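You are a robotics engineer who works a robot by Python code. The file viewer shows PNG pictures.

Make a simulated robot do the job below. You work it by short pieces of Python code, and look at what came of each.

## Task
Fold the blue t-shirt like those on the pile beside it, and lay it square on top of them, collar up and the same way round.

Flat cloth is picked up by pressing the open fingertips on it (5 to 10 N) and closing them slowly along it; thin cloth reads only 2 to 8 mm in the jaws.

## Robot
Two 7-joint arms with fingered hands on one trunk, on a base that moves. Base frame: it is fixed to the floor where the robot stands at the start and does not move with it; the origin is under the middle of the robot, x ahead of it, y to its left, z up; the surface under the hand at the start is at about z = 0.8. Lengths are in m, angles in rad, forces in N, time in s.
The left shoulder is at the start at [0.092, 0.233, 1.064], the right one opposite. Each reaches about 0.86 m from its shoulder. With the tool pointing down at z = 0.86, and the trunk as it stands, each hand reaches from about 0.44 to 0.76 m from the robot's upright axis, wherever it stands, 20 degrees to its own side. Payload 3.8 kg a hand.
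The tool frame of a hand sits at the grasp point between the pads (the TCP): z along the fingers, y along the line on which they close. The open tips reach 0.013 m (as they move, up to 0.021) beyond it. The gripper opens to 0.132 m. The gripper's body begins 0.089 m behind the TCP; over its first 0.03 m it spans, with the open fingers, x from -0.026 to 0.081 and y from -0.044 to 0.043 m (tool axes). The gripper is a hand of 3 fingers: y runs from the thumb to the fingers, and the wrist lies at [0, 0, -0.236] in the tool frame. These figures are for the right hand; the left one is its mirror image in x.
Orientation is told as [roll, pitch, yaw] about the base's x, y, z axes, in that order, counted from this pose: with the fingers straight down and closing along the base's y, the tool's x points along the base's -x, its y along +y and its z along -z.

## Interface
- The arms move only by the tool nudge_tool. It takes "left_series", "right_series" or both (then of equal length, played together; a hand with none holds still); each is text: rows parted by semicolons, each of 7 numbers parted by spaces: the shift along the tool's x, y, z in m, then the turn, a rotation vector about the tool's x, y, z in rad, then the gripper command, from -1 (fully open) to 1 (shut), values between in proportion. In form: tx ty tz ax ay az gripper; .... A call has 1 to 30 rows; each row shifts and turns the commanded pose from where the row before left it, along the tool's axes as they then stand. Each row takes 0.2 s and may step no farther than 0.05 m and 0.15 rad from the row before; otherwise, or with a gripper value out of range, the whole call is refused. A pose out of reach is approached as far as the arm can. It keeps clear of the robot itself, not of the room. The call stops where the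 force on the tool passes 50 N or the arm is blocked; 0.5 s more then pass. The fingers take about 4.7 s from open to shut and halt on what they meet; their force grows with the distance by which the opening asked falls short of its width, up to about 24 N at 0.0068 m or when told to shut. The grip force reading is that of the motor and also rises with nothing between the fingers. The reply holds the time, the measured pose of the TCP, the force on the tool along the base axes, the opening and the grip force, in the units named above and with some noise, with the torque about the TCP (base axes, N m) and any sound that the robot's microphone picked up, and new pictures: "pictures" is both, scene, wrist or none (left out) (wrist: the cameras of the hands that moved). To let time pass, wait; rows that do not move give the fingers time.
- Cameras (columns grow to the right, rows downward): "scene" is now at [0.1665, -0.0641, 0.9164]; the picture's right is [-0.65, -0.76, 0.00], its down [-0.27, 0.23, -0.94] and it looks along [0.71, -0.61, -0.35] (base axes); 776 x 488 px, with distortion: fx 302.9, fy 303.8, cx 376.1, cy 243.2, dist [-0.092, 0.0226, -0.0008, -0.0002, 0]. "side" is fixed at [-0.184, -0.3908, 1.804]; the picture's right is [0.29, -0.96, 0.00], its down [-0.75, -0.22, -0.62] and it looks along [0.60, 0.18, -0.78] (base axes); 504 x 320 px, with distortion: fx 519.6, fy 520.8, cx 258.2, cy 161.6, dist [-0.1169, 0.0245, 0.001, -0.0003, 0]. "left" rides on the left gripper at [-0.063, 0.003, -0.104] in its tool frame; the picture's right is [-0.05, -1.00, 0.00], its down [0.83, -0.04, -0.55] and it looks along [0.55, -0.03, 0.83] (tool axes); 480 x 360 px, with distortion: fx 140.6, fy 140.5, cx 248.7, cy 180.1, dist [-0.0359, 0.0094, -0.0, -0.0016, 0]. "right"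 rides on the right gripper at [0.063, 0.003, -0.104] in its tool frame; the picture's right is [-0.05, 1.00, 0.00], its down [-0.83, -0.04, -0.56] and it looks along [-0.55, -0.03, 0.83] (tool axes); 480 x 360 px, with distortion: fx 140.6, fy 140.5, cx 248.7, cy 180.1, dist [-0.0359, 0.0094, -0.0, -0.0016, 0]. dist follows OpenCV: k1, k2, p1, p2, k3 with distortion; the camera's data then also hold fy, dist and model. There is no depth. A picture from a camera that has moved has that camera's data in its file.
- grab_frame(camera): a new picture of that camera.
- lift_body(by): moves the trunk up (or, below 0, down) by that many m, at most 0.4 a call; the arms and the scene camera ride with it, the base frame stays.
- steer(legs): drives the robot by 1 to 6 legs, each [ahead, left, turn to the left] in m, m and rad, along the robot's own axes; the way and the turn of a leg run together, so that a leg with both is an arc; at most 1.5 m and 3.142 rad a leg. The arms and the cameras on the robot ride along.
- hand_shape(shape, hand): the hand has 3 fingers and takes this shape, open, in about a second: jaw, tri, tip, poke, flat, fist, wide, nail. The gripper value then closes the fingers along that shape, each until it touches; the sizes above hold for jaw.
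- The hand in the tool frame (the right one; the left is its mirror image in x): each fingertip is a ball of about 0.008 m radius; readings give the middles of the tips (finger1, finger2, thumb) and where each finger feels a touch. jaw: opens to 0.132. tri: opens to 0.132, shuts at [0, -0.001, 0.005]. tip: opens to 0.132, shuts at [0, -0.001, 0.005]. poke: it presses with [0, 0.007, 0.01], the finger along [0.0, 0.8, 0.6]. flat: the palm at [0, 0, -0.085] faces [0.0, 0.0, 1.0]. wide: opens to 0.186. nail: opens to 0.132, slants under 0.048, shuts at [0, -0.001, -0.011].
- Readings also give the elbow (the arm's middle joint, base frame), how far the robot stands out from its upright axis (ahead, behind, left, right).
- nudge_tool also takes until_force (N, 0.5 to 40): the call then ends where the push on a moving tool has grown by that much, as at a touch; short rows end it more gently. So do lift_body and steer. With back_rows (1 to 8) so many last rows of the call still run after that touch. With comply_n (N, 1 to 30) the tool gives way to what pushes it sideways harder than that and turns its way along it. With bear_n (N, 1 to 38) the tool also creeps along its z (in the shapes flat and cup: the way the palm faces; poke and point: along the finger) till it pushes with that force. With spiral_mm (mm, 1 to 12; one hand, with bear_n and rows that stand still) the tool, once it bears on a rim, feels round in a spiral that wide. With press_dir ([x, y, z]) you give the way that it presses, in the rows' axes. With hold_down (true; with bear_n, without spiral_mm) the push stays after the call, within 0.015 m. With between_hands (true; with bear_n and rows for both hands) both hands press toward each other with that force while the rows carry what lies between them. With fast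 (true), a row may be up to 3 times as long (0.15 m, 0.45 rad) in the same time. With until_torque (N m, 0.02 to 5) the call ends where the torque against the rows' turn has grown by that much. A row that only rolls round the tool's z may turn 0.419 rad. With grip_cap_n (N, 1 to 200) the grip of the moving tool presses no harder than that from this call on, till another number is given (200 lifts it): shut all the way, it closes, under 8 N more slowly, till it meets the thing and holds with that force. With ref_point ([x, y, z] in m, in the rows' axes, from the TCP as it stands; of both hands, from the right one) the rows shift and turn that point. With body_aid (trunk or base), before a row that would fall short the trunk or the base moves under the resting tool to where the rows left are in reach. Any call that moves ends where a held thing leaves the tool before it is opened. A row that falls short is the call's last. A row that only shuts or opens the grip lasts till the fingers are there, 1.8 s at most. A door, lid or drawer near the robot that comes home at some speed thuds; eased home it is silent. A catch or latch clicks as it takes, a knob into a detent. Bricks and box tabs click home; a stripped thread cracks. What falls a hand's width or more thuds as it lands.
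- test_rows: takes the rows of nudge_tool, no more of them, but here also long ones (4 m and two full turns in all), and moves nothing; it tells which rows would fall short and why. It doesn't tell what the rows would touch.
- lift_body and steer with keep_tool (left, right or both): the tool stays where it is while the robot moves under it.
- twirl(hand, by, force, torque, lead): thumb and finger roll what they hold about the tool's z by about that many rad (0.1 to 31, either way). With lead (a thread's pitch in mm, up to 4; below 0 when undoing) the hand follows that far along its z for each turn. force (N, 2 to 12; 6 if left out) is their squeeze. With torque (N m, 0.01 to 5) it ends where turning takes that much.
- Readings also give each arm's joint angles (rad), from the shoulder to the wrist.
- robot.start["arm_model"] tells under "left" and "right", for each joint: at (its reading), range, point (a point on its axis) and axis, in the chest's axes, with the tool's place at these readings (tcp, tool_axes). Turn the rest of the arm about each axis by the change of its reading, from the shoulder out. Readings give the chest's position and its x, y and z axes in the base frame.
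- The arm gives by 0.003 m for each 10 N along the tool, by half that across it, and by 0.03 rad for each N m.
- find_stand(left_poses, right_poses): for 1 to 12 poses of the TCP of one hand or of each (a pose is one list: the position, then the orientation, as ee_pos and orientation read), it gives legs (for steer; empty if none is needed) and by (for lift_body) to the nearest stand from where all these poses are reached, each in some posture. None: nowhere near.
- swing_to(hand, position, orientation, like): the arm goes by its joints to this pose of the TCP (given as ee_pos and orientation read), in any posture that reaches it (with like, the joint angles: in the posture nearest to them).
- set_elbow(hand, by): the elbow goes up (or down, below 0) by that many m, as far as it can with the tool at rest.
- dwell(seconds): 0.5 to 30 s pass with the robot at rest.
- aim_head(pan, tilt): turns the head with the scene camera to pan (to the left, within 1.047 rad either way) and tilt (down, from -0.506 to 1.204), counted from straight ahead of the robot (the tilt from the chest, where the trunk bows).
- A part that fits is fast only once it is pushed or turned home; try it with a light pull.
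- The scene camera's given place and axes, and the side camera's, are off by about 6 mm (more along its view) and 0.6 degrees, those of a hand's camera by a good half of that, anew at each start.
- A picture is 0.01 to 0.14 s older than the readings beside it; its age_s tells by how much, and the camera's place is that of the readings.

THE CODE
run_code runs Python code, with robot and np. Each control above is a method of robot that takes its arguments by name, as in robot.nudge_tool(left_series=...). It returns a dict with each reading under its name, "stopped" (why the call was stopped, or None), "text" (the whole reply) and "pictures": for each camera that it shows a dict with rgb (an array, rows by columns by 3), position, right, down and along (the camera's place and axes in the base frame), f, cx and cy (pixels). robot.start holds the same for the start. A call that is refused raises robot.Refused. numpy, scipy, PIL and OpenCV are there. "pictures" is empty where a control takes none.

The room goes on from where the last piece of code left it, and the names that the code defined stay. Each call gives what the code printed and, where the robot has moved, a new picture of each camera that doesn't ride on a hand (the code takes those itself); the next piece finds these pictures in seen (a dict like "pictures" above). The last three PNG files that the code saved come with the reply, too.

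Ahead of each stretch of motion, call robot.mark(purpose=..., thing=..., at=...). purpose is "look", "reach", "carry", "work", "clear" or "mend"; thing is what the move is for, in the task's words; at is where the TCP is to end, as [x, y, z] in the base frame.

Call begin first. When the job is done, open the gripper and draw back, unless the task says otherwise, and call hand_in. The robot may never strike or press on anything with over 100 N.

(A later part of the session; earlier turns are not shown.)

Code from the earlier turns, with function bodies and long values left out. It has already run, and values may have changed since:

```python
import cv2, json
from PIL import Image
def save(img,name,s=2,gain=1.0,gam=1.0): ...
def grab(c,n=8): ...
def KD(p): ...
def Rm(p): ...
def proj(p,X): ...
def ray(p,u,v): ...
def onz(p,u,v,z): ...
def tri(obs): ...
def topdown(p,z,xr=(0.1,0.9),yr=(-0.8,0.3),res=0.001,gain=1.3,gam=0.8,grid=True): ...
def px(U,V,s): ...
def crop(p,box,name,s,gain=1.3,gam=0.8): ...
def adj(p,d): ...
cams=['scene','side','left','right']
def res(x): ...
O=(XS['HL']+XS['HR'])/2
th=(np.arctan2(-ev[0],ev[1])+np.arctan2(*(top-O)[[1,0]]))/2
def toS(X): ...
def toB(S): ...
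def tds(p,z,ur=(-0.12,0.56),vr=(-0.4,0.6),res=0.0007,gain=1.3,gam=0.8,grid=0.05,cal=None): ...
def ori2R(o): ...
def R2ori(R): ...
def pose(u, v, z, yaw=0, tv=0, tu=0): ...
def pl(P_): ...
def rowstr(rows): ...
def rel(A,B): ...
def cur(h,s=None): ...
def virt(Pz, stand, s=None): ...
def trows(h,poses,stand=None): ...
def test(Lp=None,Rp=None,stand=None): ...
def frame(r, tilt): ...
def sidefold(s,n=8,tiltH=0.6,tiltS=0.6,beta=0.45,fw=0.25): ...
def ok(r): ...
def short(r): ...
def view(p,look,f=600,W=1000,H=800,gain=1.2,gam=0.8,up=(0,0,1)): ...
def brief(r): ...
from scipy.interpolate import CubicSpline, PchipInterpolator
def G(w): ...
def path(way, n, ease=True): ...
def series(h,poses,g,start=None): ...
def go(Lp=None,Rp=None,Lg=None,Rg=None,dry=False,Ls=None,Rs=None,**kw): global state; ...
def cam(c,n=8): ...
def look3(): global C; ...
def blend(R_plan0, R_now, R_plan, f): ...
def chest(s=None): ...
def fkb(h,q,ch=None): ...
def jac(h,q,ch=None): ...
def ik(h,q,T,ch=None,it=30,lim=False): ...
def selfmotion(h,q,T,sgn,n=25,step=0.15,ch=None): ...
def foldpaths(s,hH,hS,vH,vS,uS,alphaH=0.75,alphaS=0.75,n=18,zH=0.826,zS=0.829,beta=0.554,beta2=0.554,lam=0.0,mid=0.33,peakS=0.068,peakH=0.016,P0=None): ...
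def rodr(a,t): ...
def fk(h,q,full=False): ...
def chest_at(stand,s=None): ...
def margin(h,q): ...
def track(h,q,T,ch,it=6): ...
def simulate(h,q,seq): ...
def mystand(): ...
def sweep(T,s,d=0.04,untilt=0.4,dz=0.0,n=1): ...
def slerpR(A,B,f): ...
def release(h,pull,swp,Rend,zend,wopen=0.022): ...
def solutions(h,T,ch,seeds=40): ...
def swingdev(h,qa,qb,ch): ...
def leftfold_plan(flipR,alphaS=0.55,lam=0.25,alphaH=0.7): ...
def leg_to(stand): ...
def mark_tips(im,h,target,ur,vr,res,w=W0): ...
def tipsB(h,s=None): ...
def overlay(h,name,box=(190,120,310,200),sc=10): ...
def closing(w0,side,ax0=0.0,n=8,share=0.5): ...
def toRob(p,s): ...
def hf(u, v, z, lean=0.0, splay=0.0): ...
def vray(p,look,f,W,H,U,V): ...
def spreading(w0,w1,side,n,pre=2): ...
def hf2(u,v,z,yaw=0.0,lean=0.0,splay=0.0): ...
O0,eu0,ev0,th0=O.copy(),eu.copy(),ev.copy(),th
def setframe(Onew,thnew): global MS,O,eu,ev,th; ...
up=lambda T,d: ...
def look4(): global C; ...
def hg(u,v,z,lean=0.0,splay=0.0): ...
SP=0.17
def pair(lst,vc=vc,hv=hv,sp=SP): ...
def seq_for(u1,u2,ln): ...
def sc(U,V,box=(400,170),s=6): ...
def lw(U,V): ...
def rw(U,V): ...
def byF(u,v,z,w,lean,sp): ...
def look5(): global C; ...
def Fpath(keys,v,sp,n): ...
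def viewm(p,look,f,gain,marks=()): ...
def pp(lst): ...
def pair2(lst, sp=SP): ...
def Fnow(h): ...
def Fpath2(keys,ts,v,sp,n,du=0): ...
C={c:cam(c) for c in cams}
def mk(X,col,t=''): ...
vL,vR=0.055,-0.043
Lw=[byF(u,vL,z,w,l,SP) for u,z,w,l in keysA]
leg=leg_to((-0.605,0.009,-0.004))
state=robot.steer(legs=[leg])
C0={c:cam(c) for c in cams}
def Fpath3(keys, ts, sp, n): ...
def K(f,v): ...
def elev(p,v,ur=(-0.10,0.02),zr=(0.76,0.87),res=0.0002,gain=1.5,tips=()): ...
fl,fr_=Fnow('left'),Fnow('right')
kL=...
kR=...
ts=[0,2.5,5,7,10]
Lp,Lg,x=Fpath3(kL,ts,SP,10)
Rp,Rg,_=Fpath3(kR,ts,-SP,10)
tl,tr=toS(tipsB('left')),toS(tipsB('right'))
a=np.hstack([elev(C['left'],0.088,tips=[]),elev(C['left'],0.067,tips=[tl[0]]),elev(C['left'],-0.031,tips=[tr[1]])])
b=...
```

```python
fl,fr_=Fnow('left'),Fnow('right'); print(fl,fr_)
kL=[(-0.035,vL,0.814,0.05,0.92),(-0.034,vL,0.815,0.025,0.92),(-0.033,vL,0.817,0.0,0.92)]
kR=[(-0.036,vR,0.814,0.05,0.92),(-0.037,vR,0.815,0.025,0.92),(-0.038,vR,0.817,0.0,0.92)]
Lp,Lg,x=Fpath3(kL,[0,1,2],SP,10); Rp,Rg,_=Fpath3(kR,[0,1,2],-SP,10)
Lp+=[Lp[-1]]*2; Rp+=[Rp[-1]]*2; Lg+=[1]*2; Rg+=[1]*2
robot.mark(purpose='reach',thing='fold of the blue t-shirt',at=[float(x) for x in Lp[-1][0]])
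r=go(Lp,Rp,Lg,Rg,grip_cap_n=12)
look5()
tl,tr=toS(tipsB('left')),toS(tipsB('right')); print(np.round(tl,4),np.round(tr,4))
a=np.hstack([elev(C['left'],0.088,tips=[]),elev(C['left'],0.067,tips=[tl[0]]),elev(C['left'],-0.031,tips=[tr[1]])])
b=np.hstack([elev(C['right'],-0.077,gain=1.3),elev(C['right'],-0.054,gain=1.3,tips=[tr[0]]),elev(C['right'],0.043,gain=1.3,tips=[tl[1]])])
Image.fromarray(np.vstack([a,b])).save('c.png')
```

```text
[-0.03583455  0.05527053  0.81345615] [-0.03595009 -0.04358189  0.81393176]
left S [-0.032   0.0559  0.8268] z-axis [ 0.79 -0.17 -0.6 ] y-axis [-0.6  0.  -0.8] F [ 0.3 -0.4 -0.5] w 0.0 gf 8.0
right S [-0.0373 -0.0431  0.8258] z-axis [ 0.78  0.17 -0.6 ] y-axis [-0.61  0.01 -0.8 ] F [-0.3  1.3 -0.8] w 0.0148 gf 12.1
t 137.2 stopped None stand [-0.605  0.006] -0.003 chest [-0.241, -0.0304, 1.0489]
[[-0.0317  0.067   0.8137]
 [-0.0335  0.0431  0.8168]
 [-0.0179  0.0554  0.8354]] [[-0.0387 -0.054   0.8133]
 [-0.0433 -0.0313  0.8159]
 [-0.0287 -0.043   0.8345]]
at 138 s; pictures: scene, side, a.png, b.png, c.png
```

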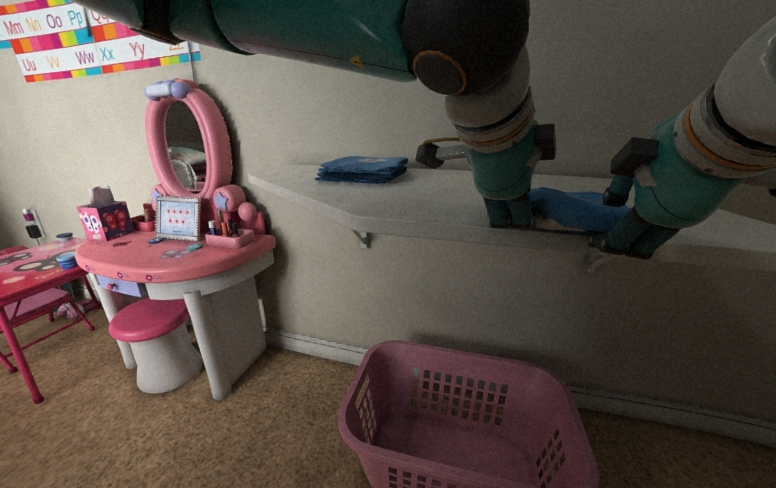

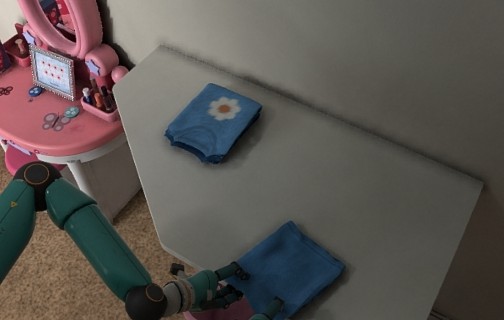

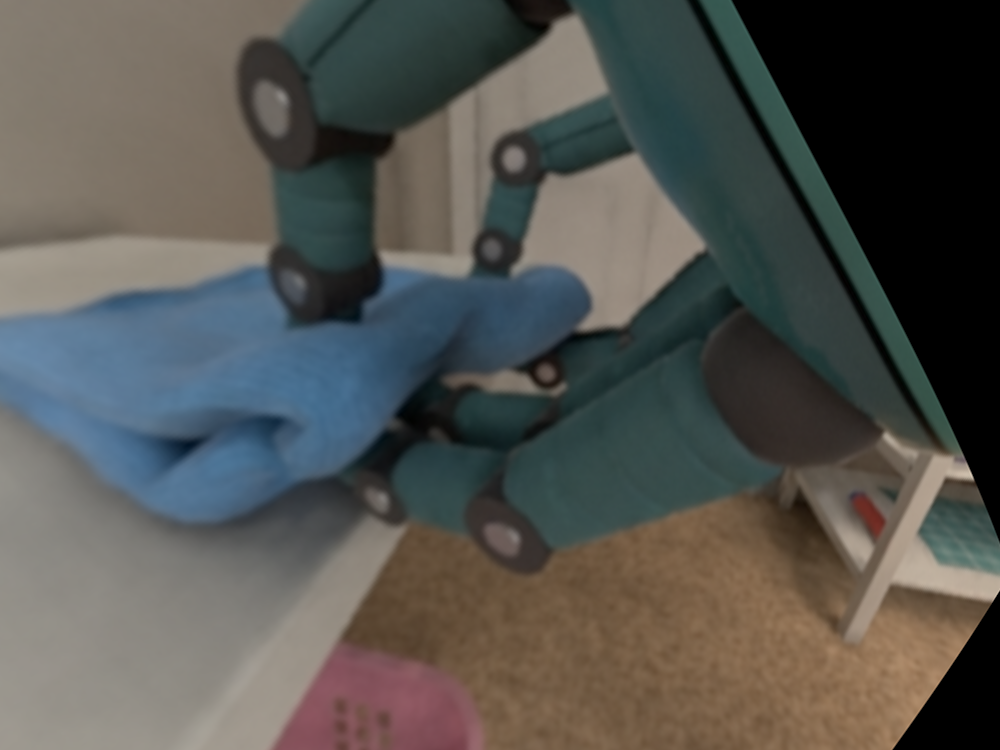

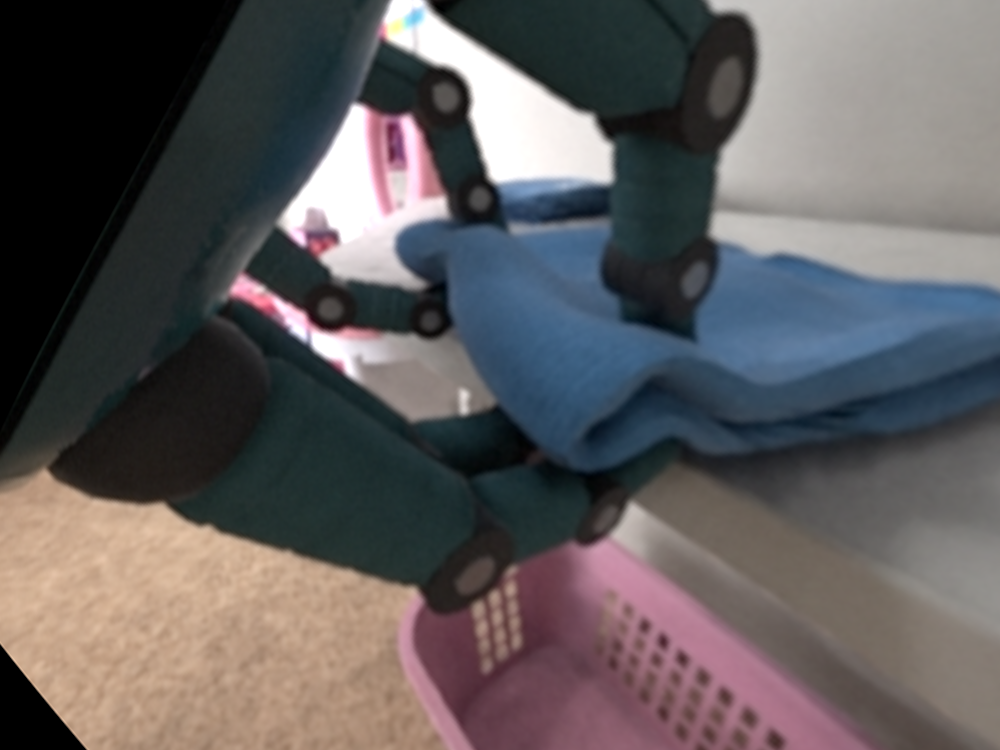

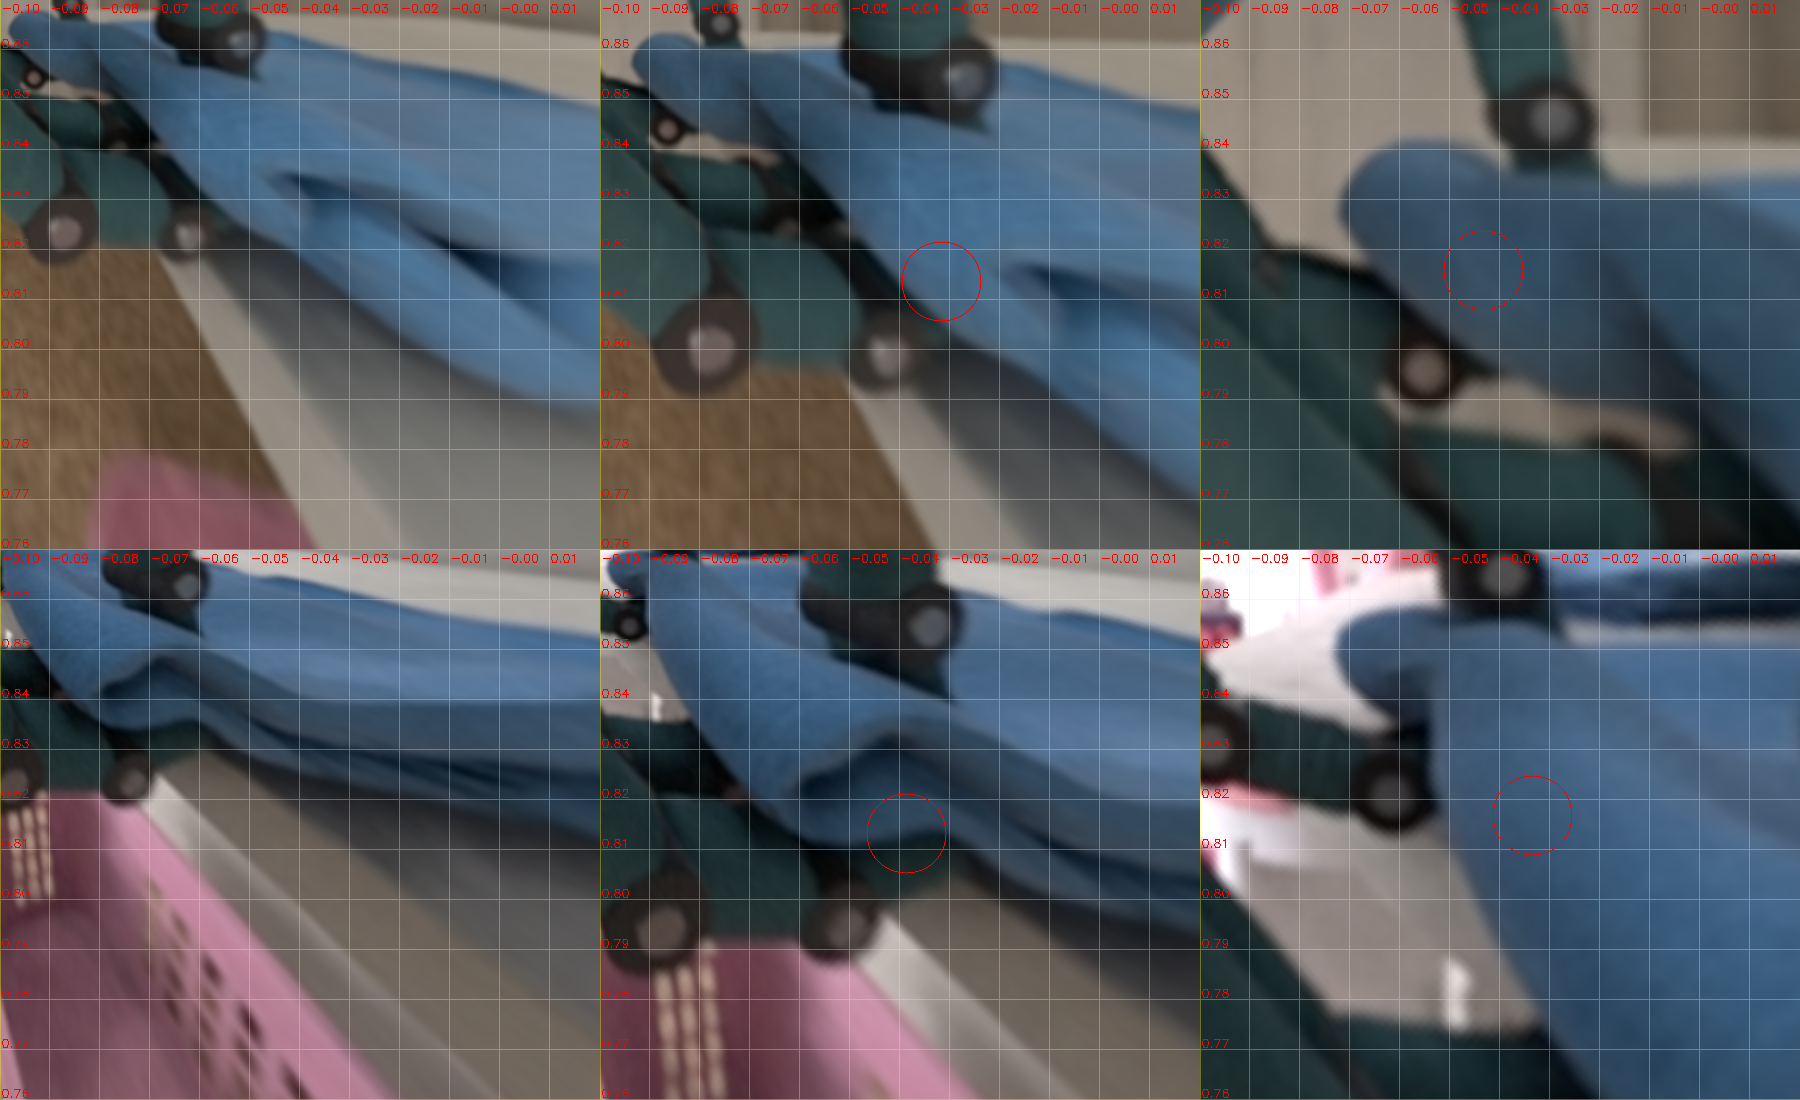

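```python
print(state['text'])
Image.fromarray(tds(C['side'],0.825,ur=(-0.1,0.22),vr=(-0.16,0.18),res=0.0005,gain=1.8,grid=0.02)).save('a.png')
cur_frame=(O.copy(),th)
setframe(O0,th0)
Image.fromarray(tds(C['side'],0.84,ur=(0.1,0.52),vr=(0.2,0.54),res=0.0004,gain=1.6,grid=0.02)).save('b.png')
setframe(*cur_frame)
crop(C['scene'],(290,135,430,205),'c.png',10,2.4)
```

```text
clock: 137.2
left_ee_pos: [0.2572, -0.2066, 0.8268]
left_orientation: [-0.929, 0.101, 1.0]
left_wrist_force: [0.1, -0.5, -0.5]
left_mean force: [0.19, -0.23, -0.47]
left_moment: [0.01, -0.01, -0.03]
left_width: 0.0
left_grasp_force: 8.0
left_shape: jaw
left_fingertips: [[-0.0123, 0.0103, 0.0062], [0.0118, 0.0088, 0.007], [-0.0006, -0.0154, 0.0061]]
left_joint angles: [1.897, 0.967, -1.545, 2.183, -2.707, 1.323, 1.827]
left_elbow: [0.223, 0.171, 1.046]
right_ee_pos: [0.2109, -0.2942, 0.8258]
right_orientation: [-0.927, -0.107, 1.27]
right_wrist_force: [0.3, 1.3, -0.8]
right_mean force: [0.4, 1.21, -0.81]
right_moment: [-0.15, -0.14, -0.14]
right_width: 0.0148
right_grasp_force: 12.1
right_shape: jaw
right_fingertips: [[0.0119, 0.0108, 0.0045], [-0.0113, 0.0116, 0.0032], [0.0001, -0.0121, 0.0016]]
right_joint angles: [1.88, 0.972, -1.531, 2.203, -2.712, 1.344, 1.834]
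right_elbow: [-0.0943, -0.5161, 1.0428]
left joints allow a turn about the tool's z of: [5.76, -1.745]
right joints allow a turn about the tool's z of: [1.745, -5.76]
trunk travel left (down, up): [-0.35, 0.131]
robot x, y, heading: [-0.2843, -0.0113, -0.436]
stands out: [0.6, 0.28, 0.44, 0.45]
chest position: [-0.241, -0.0304, 1.0489]
chest axes: [[0.7943, -0.3647, -0.4858], [0.4173, 0.9088, 0.0], [0.4415, -0.2027, 0.874]]
head pan, tilt: [0.45, 0.358]
stops so far: 1
at 138 s; pictures: a.png, b.png, c.png
```

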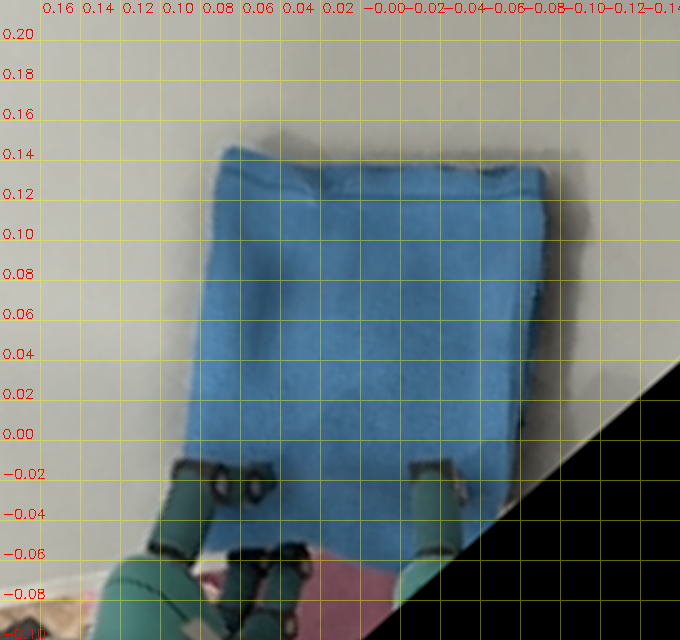

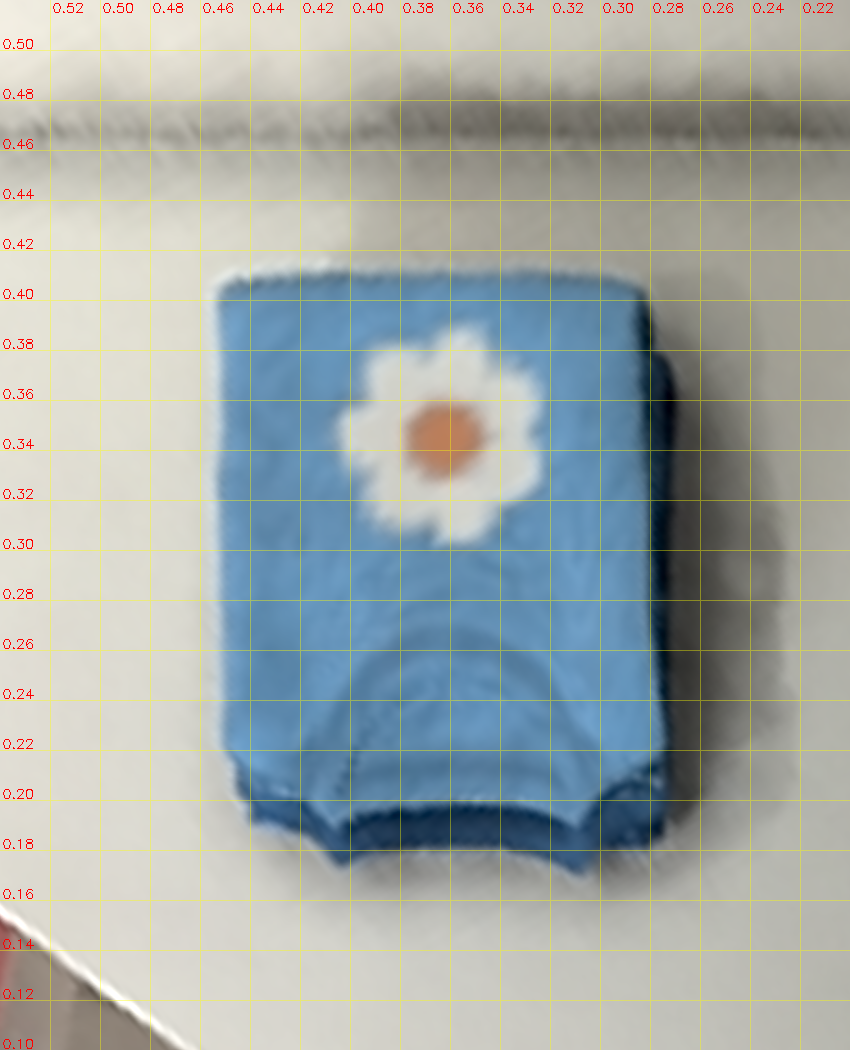

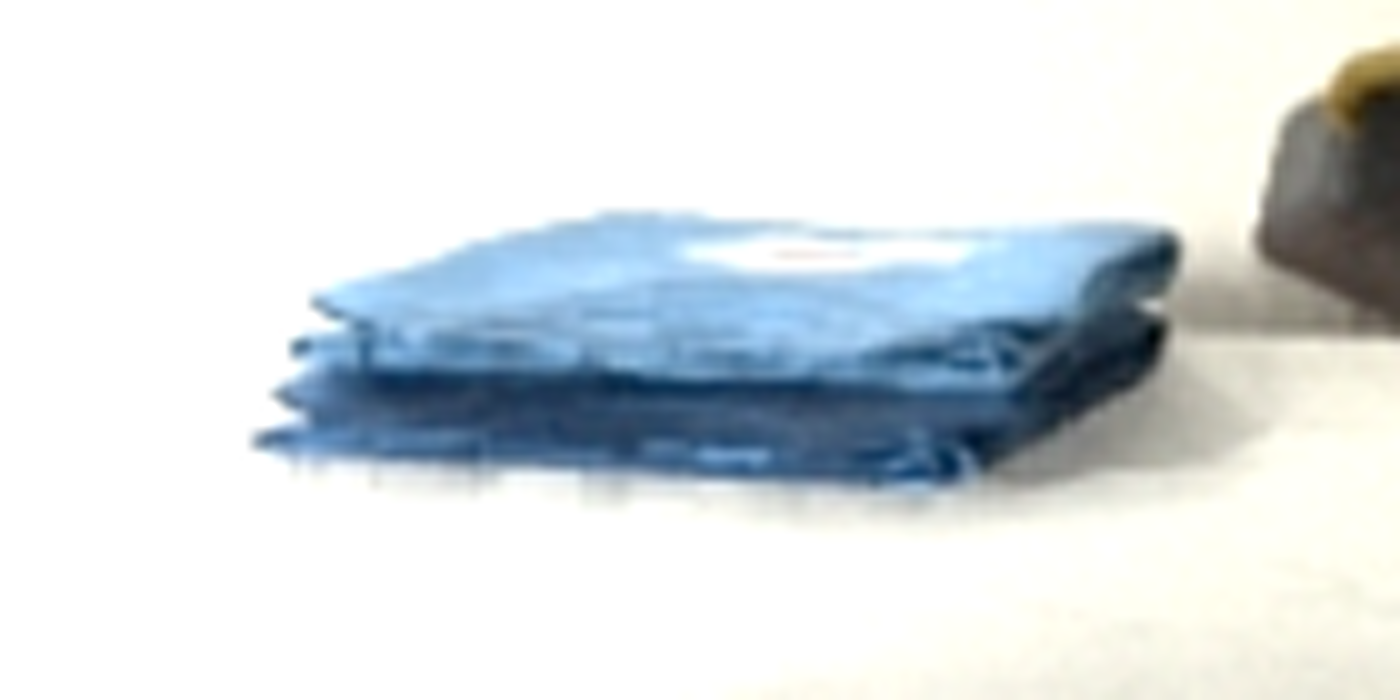

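```python
hvN=0.0495
def P(u,z,l,v,sp=SP,du=0.0): return hg(u+du,v+hvN,z,l,sp),hg(u-du,v-hvN,z,l,-sp)
lift=[P(-0.03,0.86,0.85,0.006,du=0.002),P(-0.025,0.92,0.5,0.006,du=0.001),P(-0.03,0.98,0.15,0.006),P(-0.05,1.03,-0.1,0.006),P(-0.085,1.06,-0.2,0.006)]
print('lift',short(test([a for a,b in lift],[b for a,b in lift])))
setframe(O0,th0)
print('stand old',mystand())
for sp in (0.17,0.3):
  for end in [(0.35,0.89,0.0),(0.35,0.89,-0.1),(0.35,0.89,-0.15),(0.35,0.89,-0.2),(0.35,0.89,-0.25),(0.35,0.89,-0.3)]:
    lay=[P(0.21,1.06,-0.2,0.364),P(0.21,1.02,-0.3,0.364),P(0.27,0.97,-0.35,0.364,sp),P(*end,0.364,sp)]
    print(sp,end,short(test([a for a,b in lay],[b for a,b in lay],(-0.30,0.364,0))))
setframe(*cur_frame)
```

```text
lift OK
stand old [-0.60325522  0.12304184 -0.17757402]
0.17 (0.35, 0.89, 0.0) OK
0.17 (0.35, 0.89, -0.1) OK
0.17 (0.35, 0.89, -0.15) OK
0.17 (0.35, 0.89, -0.2) OK
0.17 (0.35, 0.89, -0.25) l:row 4 (row 4: the arm is stretched; short by 0.025 m and 0.017 rad; no clear posture reaches th | r:row 4 (row 4: the arm is stretched; short by 0.02 m and 0.017 rad; no clear posture reaches the
0.17 (0.35, 0.89, -0.3) l:row 4 (row 4: the arm is stretched; short by 0.04 m and 0.017 rad; no clear posture reaches the | r:row 4 (row 4: the arm is stretched; short by 0.038 m and 0.017 rad; no clear posture reaches th
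0.3 (0.35, 0.89, 0.0) OK
0.3 (0.35, 0.89, -0.1) OK
0.3 (0.35, 0.89, -0.15) OK
0.3 (0.35, 0.89, -0.2) OK
0.3 (0.35, 0.89, -0.25) l:row 4 (row 4: the arm is stretched; short by 0.006 m and 0.0 rad; the last pose is in reach wit
0.3 (0.35, 0.89, -0.3) l:row 4 (row 4: the arm is stretched; short by 0.022 m and 0.0 rad; no clear posture reaches the  | r:row 4 (row 4: the arm is stretched; short by 0.019 m and 0.0 rad; no clear posture reaches the
at 138 s; pictures: scene, side
```

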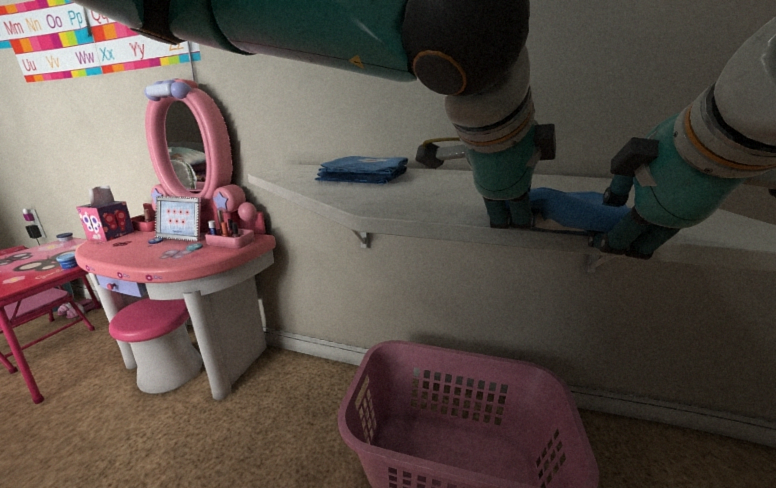

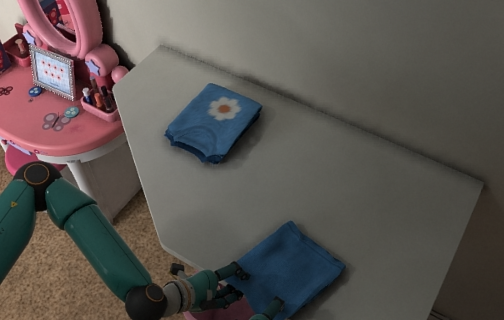

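```python
setframe(O0,th0)
zz=0.27
ims=[tds(p,zz,ur=(-0.7,0.5),vr=(-0.4,0.8),res=0.002,gain=1.6,grid=0.1) for p in (C0['left'],C0['right'],C['scene'])]
ims2=[tds(p,0.04,ur=(-0.7,0.5),vr=(-0.4,0.8),res=0.002,gain=1.6,grid=0.1) for p in (C0['left'],C0['right'],C['scene'])]
Image.fromarray(np.vstack([np.hstack(ims),np.hstack(ims2)])).save('a.png')
setframe(*cur_frame)
```

```text
at 138 s; pictures: a.png
```

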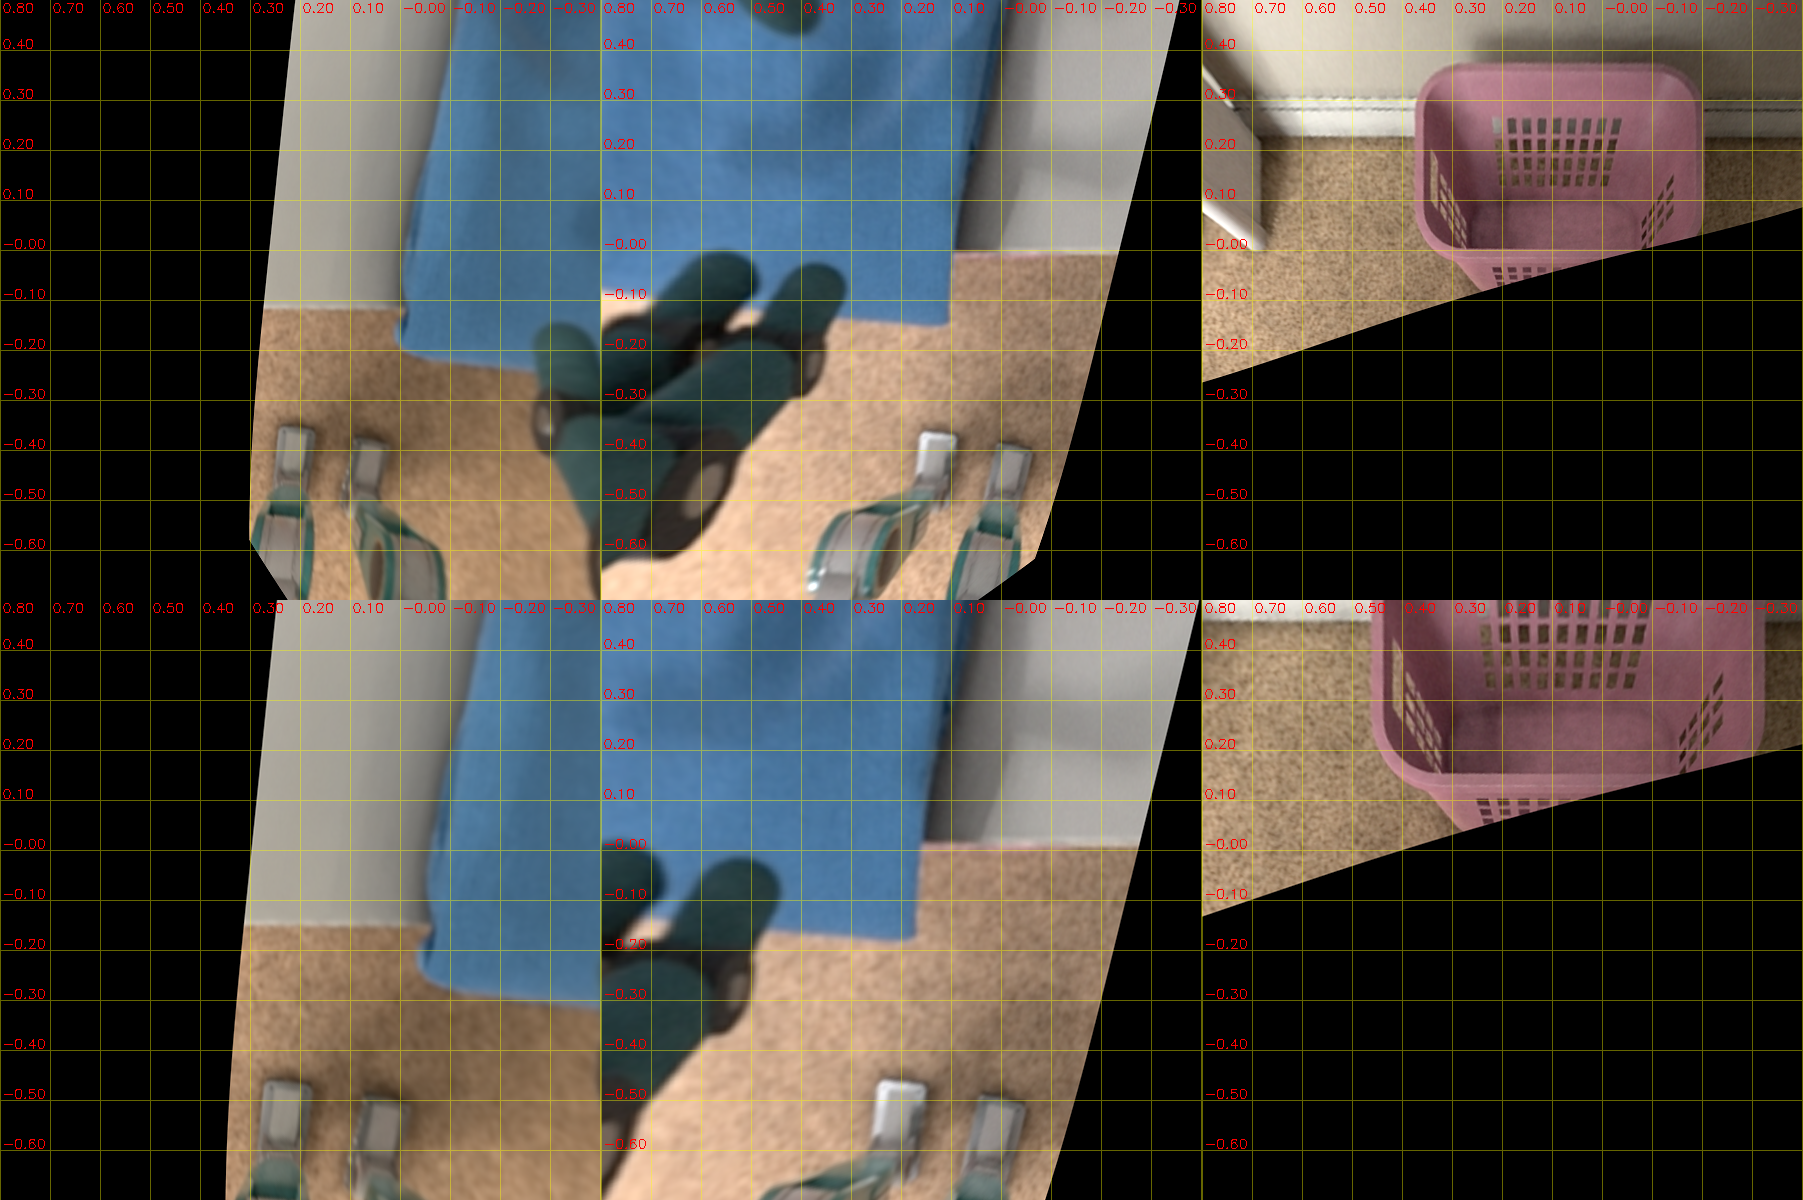

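```python
lift=[P(-0.033,0.862,0.85,0.006,du=0.0025),P(-0.028,0.92,0.52,0.006,du=0.002),P(-0.03,0.98,0.15,0.006,du=0.001),P(-0.048,1.03,-0.1,0.006),P(-0.085,1.062,-0.2,0.006)]
Lp=path([cur('left')]+[a for a,b in lift],22); Rp=path([cur('right')]+[b for a,b in lift],22)
robot.mark(purpose='carry',thing='folded blue t-shirt',at=[float(x) for x in Lp[-1][0]])
r=go(Lp,Rp,1,1)
C={c:cam(c) for c in cams}
LK=toB([-0.08,0.006,0.97])
im=np.hstack([view(C['left'],LK,f=330,W=800,H=700,gain=1.5),view(C['right'],LK,f=330,W=800,H=700,gain=1.3)])
Image.fromarray(im).save('b.png')
crop(C['scene'],(420,0,720,240),'c.png',4,2.4)
crop(C['side'],(130,180,350,320),'a.png',5,1.9)
```

```text
left S [-0.0853  0.0559  1.0622] z-axis [-0.19 -0.17 -0.97] y-axis [-0.98 -0.01  0.2 ] F [ 0.3 -0.4 -0.1] w 0.0018 gf 12.4
right S [-0.0847 -0.043   1.0629] z-axis [-0.2   0.16 -0.97] y-axis [-0.98  0.    0.2 ] F [-0.7  0.9 -0.8] w 0.012 gf 11.5
t 142.5 stopped None stand [-0.605  0.006] -0.003 chest [-0.2414, -0.0301, 1.0501]
at 144 s; pictures: scene, side, b.png, c.png, a.png
```

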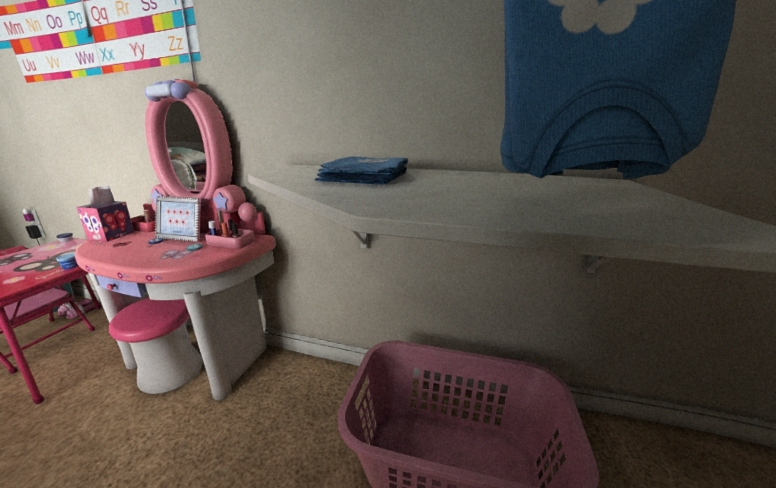

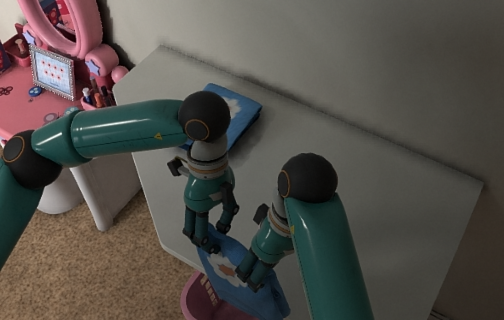

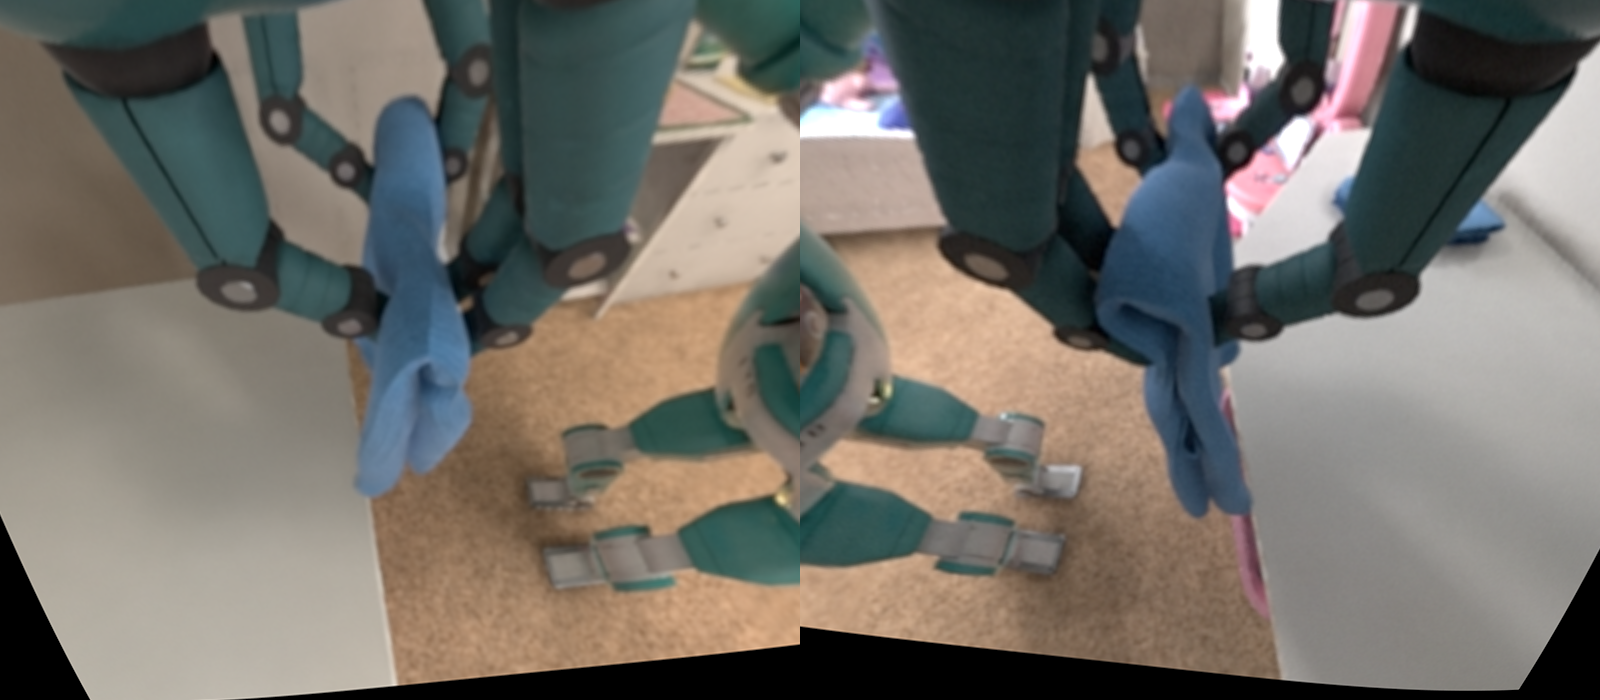

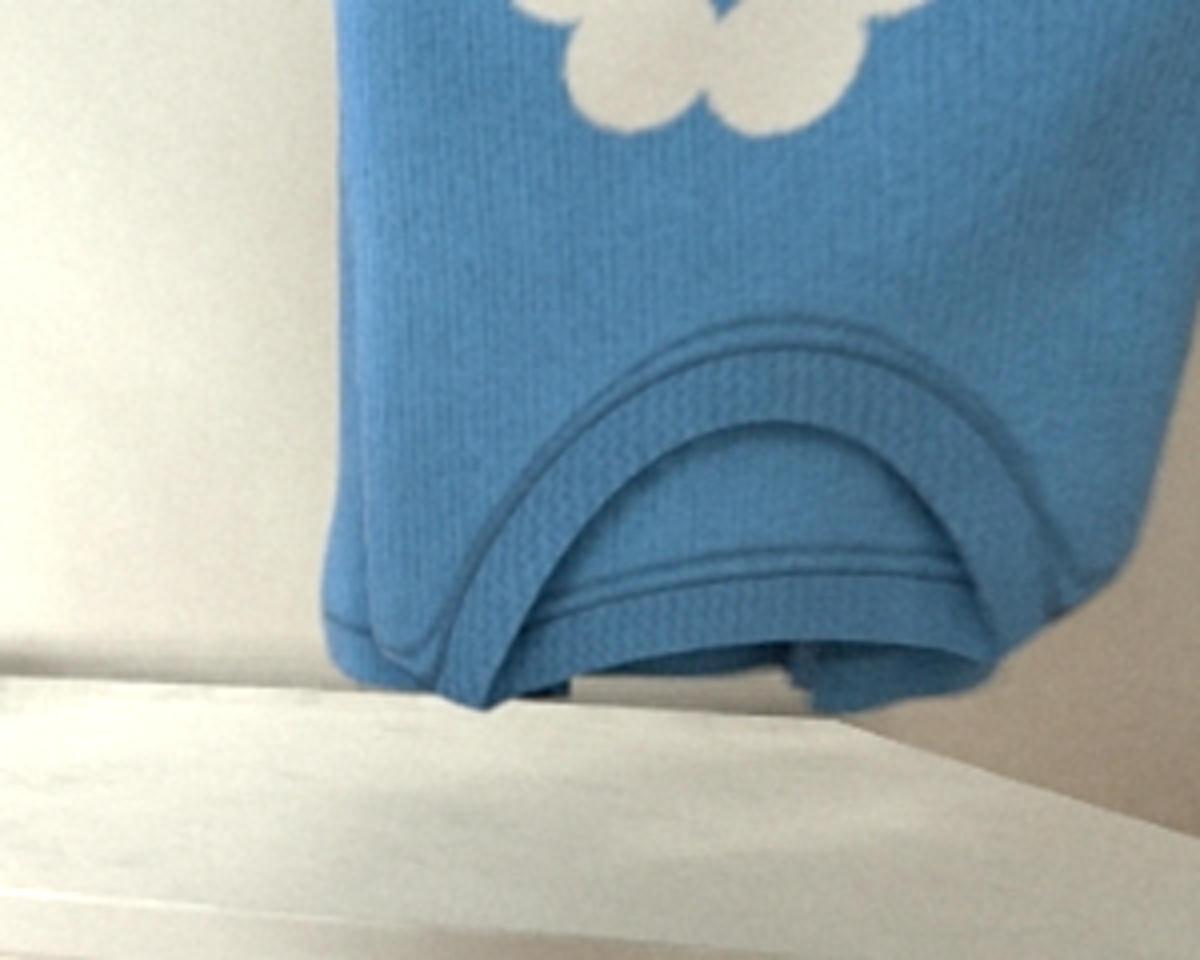

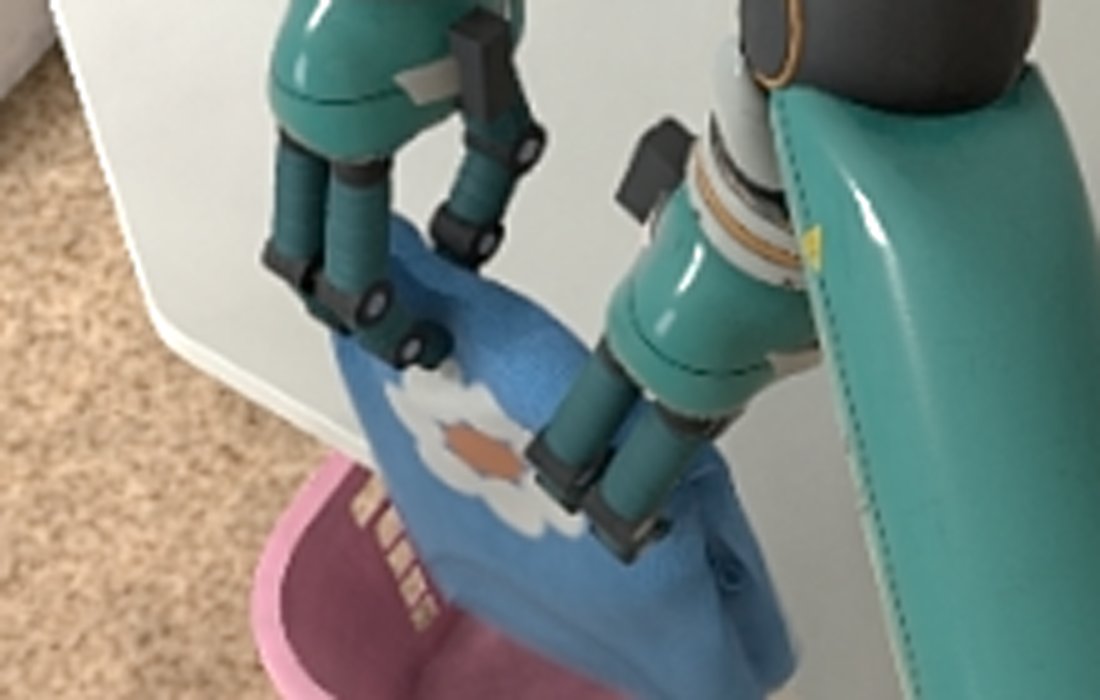

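```python
def front(p,u,vr=(-0.13,0.14),zr=(0.83,1.06),res=0.0003,gain=2.4):
    vs=np.arange(vr[1],vr[0],-res); zs=np.arange(zr[1],zr[0],-res)
    Z,V=np.meshgrid(zs,vs,indexing='ij')
    uv=proj(p,toB(np.stack([np.full_like(V,u),V,Z],-1))).astype(np.float32)
    im=cv2.remap(p['rgb'].astype(np.float32),uv[...,0],uv[...,1],cv2.INTER_CUBIC)
    im=np.clip(np.clip(im/255*gain,0,1)**0.8*255,0,255).astype(np.uint8); ov=im.copy()
    for x in np.arange(np.ceil(vr[0]/0.02)*0.02,vr[1],0.02):
        c=int((vr[1]-x)/res); cv2.line(ov,(c,0),(c,im.shape[0]),(255,255,0),1)
        for a in (im,ov): cv2.putText(a,'%.2f'%x,(c+1,12),0,0.4,(255,0,0),1)
    for z in np.arange(np.ceil(zr[0]/0.02)*0.02,zr[1],0.02):
        r=int((zr[1]-z)/res); cv2.line(ov,(0,r),(im.shape[1],r),(255,255,0),1)
        for a in (im,ov): cv2.putText(a,'%.2f'%z,(1,r-2),0,0.4,(255,0,0),1)
    return cv2.addWeighted(im,0.65,ov,0.35,0)
Image.fromarray(front(C['scene'],-0.088)).save('a.png')
ims=[tds(C[c],0.885,ur=(-0.16,0.0),vr=(-0.13,0.14),res=0.0004,gain=g,grid=0.02) for c,g in (('left',1.5),('right',1.3))]
Image.fromarray(np.hstack(ims)).save('b.png')
print(np.round(toS(tipsB('left')),4),np.round(toS(tipsB('right')),4))
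```

```text
[[-0.0957  0.0665  1.0565]
 [-0.0949  0.0425  1.0601]
 [-0.0742  0.0553  1.0559]] [[-0.0984 -0.0537  1.0599]
 [-0.0974 -0.0307  1.0636]
 [-0.0749 -0.0427  1.0592]]
at 144 s; pictures: a.png, b.png
```

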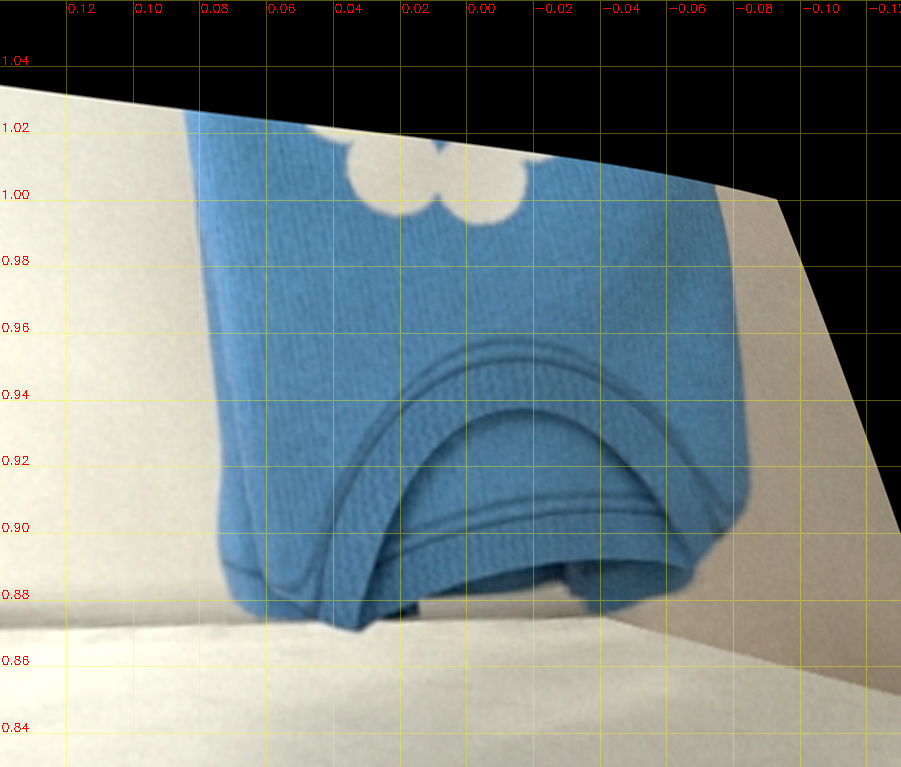

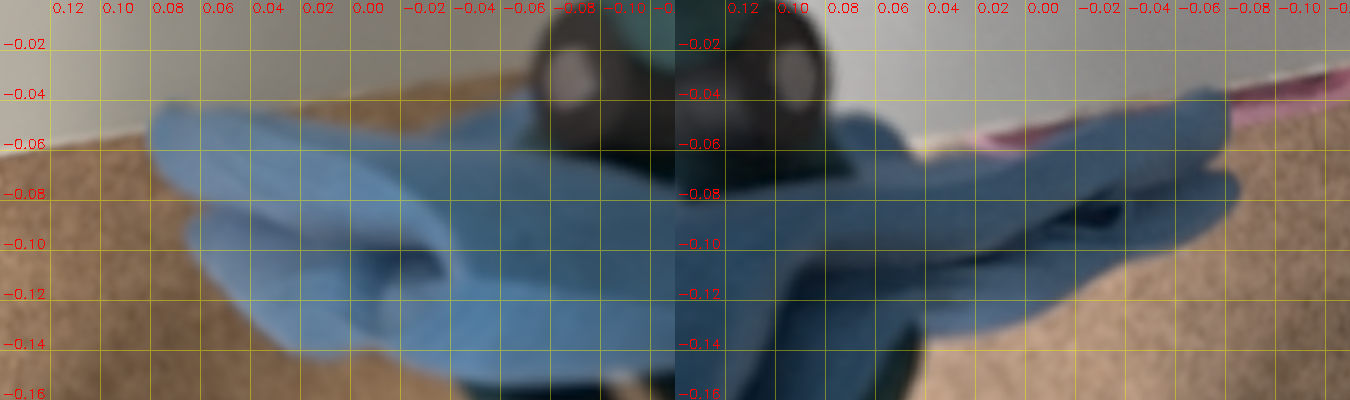

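```python
setframe(O0,th0)
leg=leg_to((-0.385,0.363,0.0)); print(leg)
robot.mark(purpose='carry',thing='folded blue t-shirt',at=[float(x) for x in toB([0.135,0.414,1.062])])
state=robot.steer(legs=[leg]); brief(state)
C={c:cam(c) for c in cams}
ims=[tds(C[c],0.84,ur=(0.08,0.5),vr=(0.22,0.51),res=0.0005,gain=g,grid=0.02) for c,g in (('left',1.5),('right',1.3),('side',1.6))]
Image.fromarray(np.hstack(ims)).save('a.png')
crop(C['scene'],(400,0,776,330),'c.png',3.2,2.4)
Image.fromarray(front(C['scene'],0.132,vr=(0.23,0.5),zr=(0.78,1.04))).save('b.png')
```

```text
[0.19637623490537923, 0.2587055134070579, 0.17757401949920942]
left S [0.131  0.4192 1.0618] z-axis [-0.19 -0.17 -0.97] y-axis [-0.98 -0.01  0.2 ] F [ 0.2 -0.5  0. ] w 0.0018 gf 11.6
right S [0.1317 0.3207 1.0625] z-axis [-0.2   0.16 -0.97] y-axis [-0.98 -0.01  0.2 ] F [-0.8  1.2 -0.4] w 0.012 gf 12.7
t 147.2 stopped None stand [-0.39   0.366] 0.011 chest [0.0302, 0.1579, 1.0503]
at 148 s; pictures: scene, side, a.png, c.png, b.png
```

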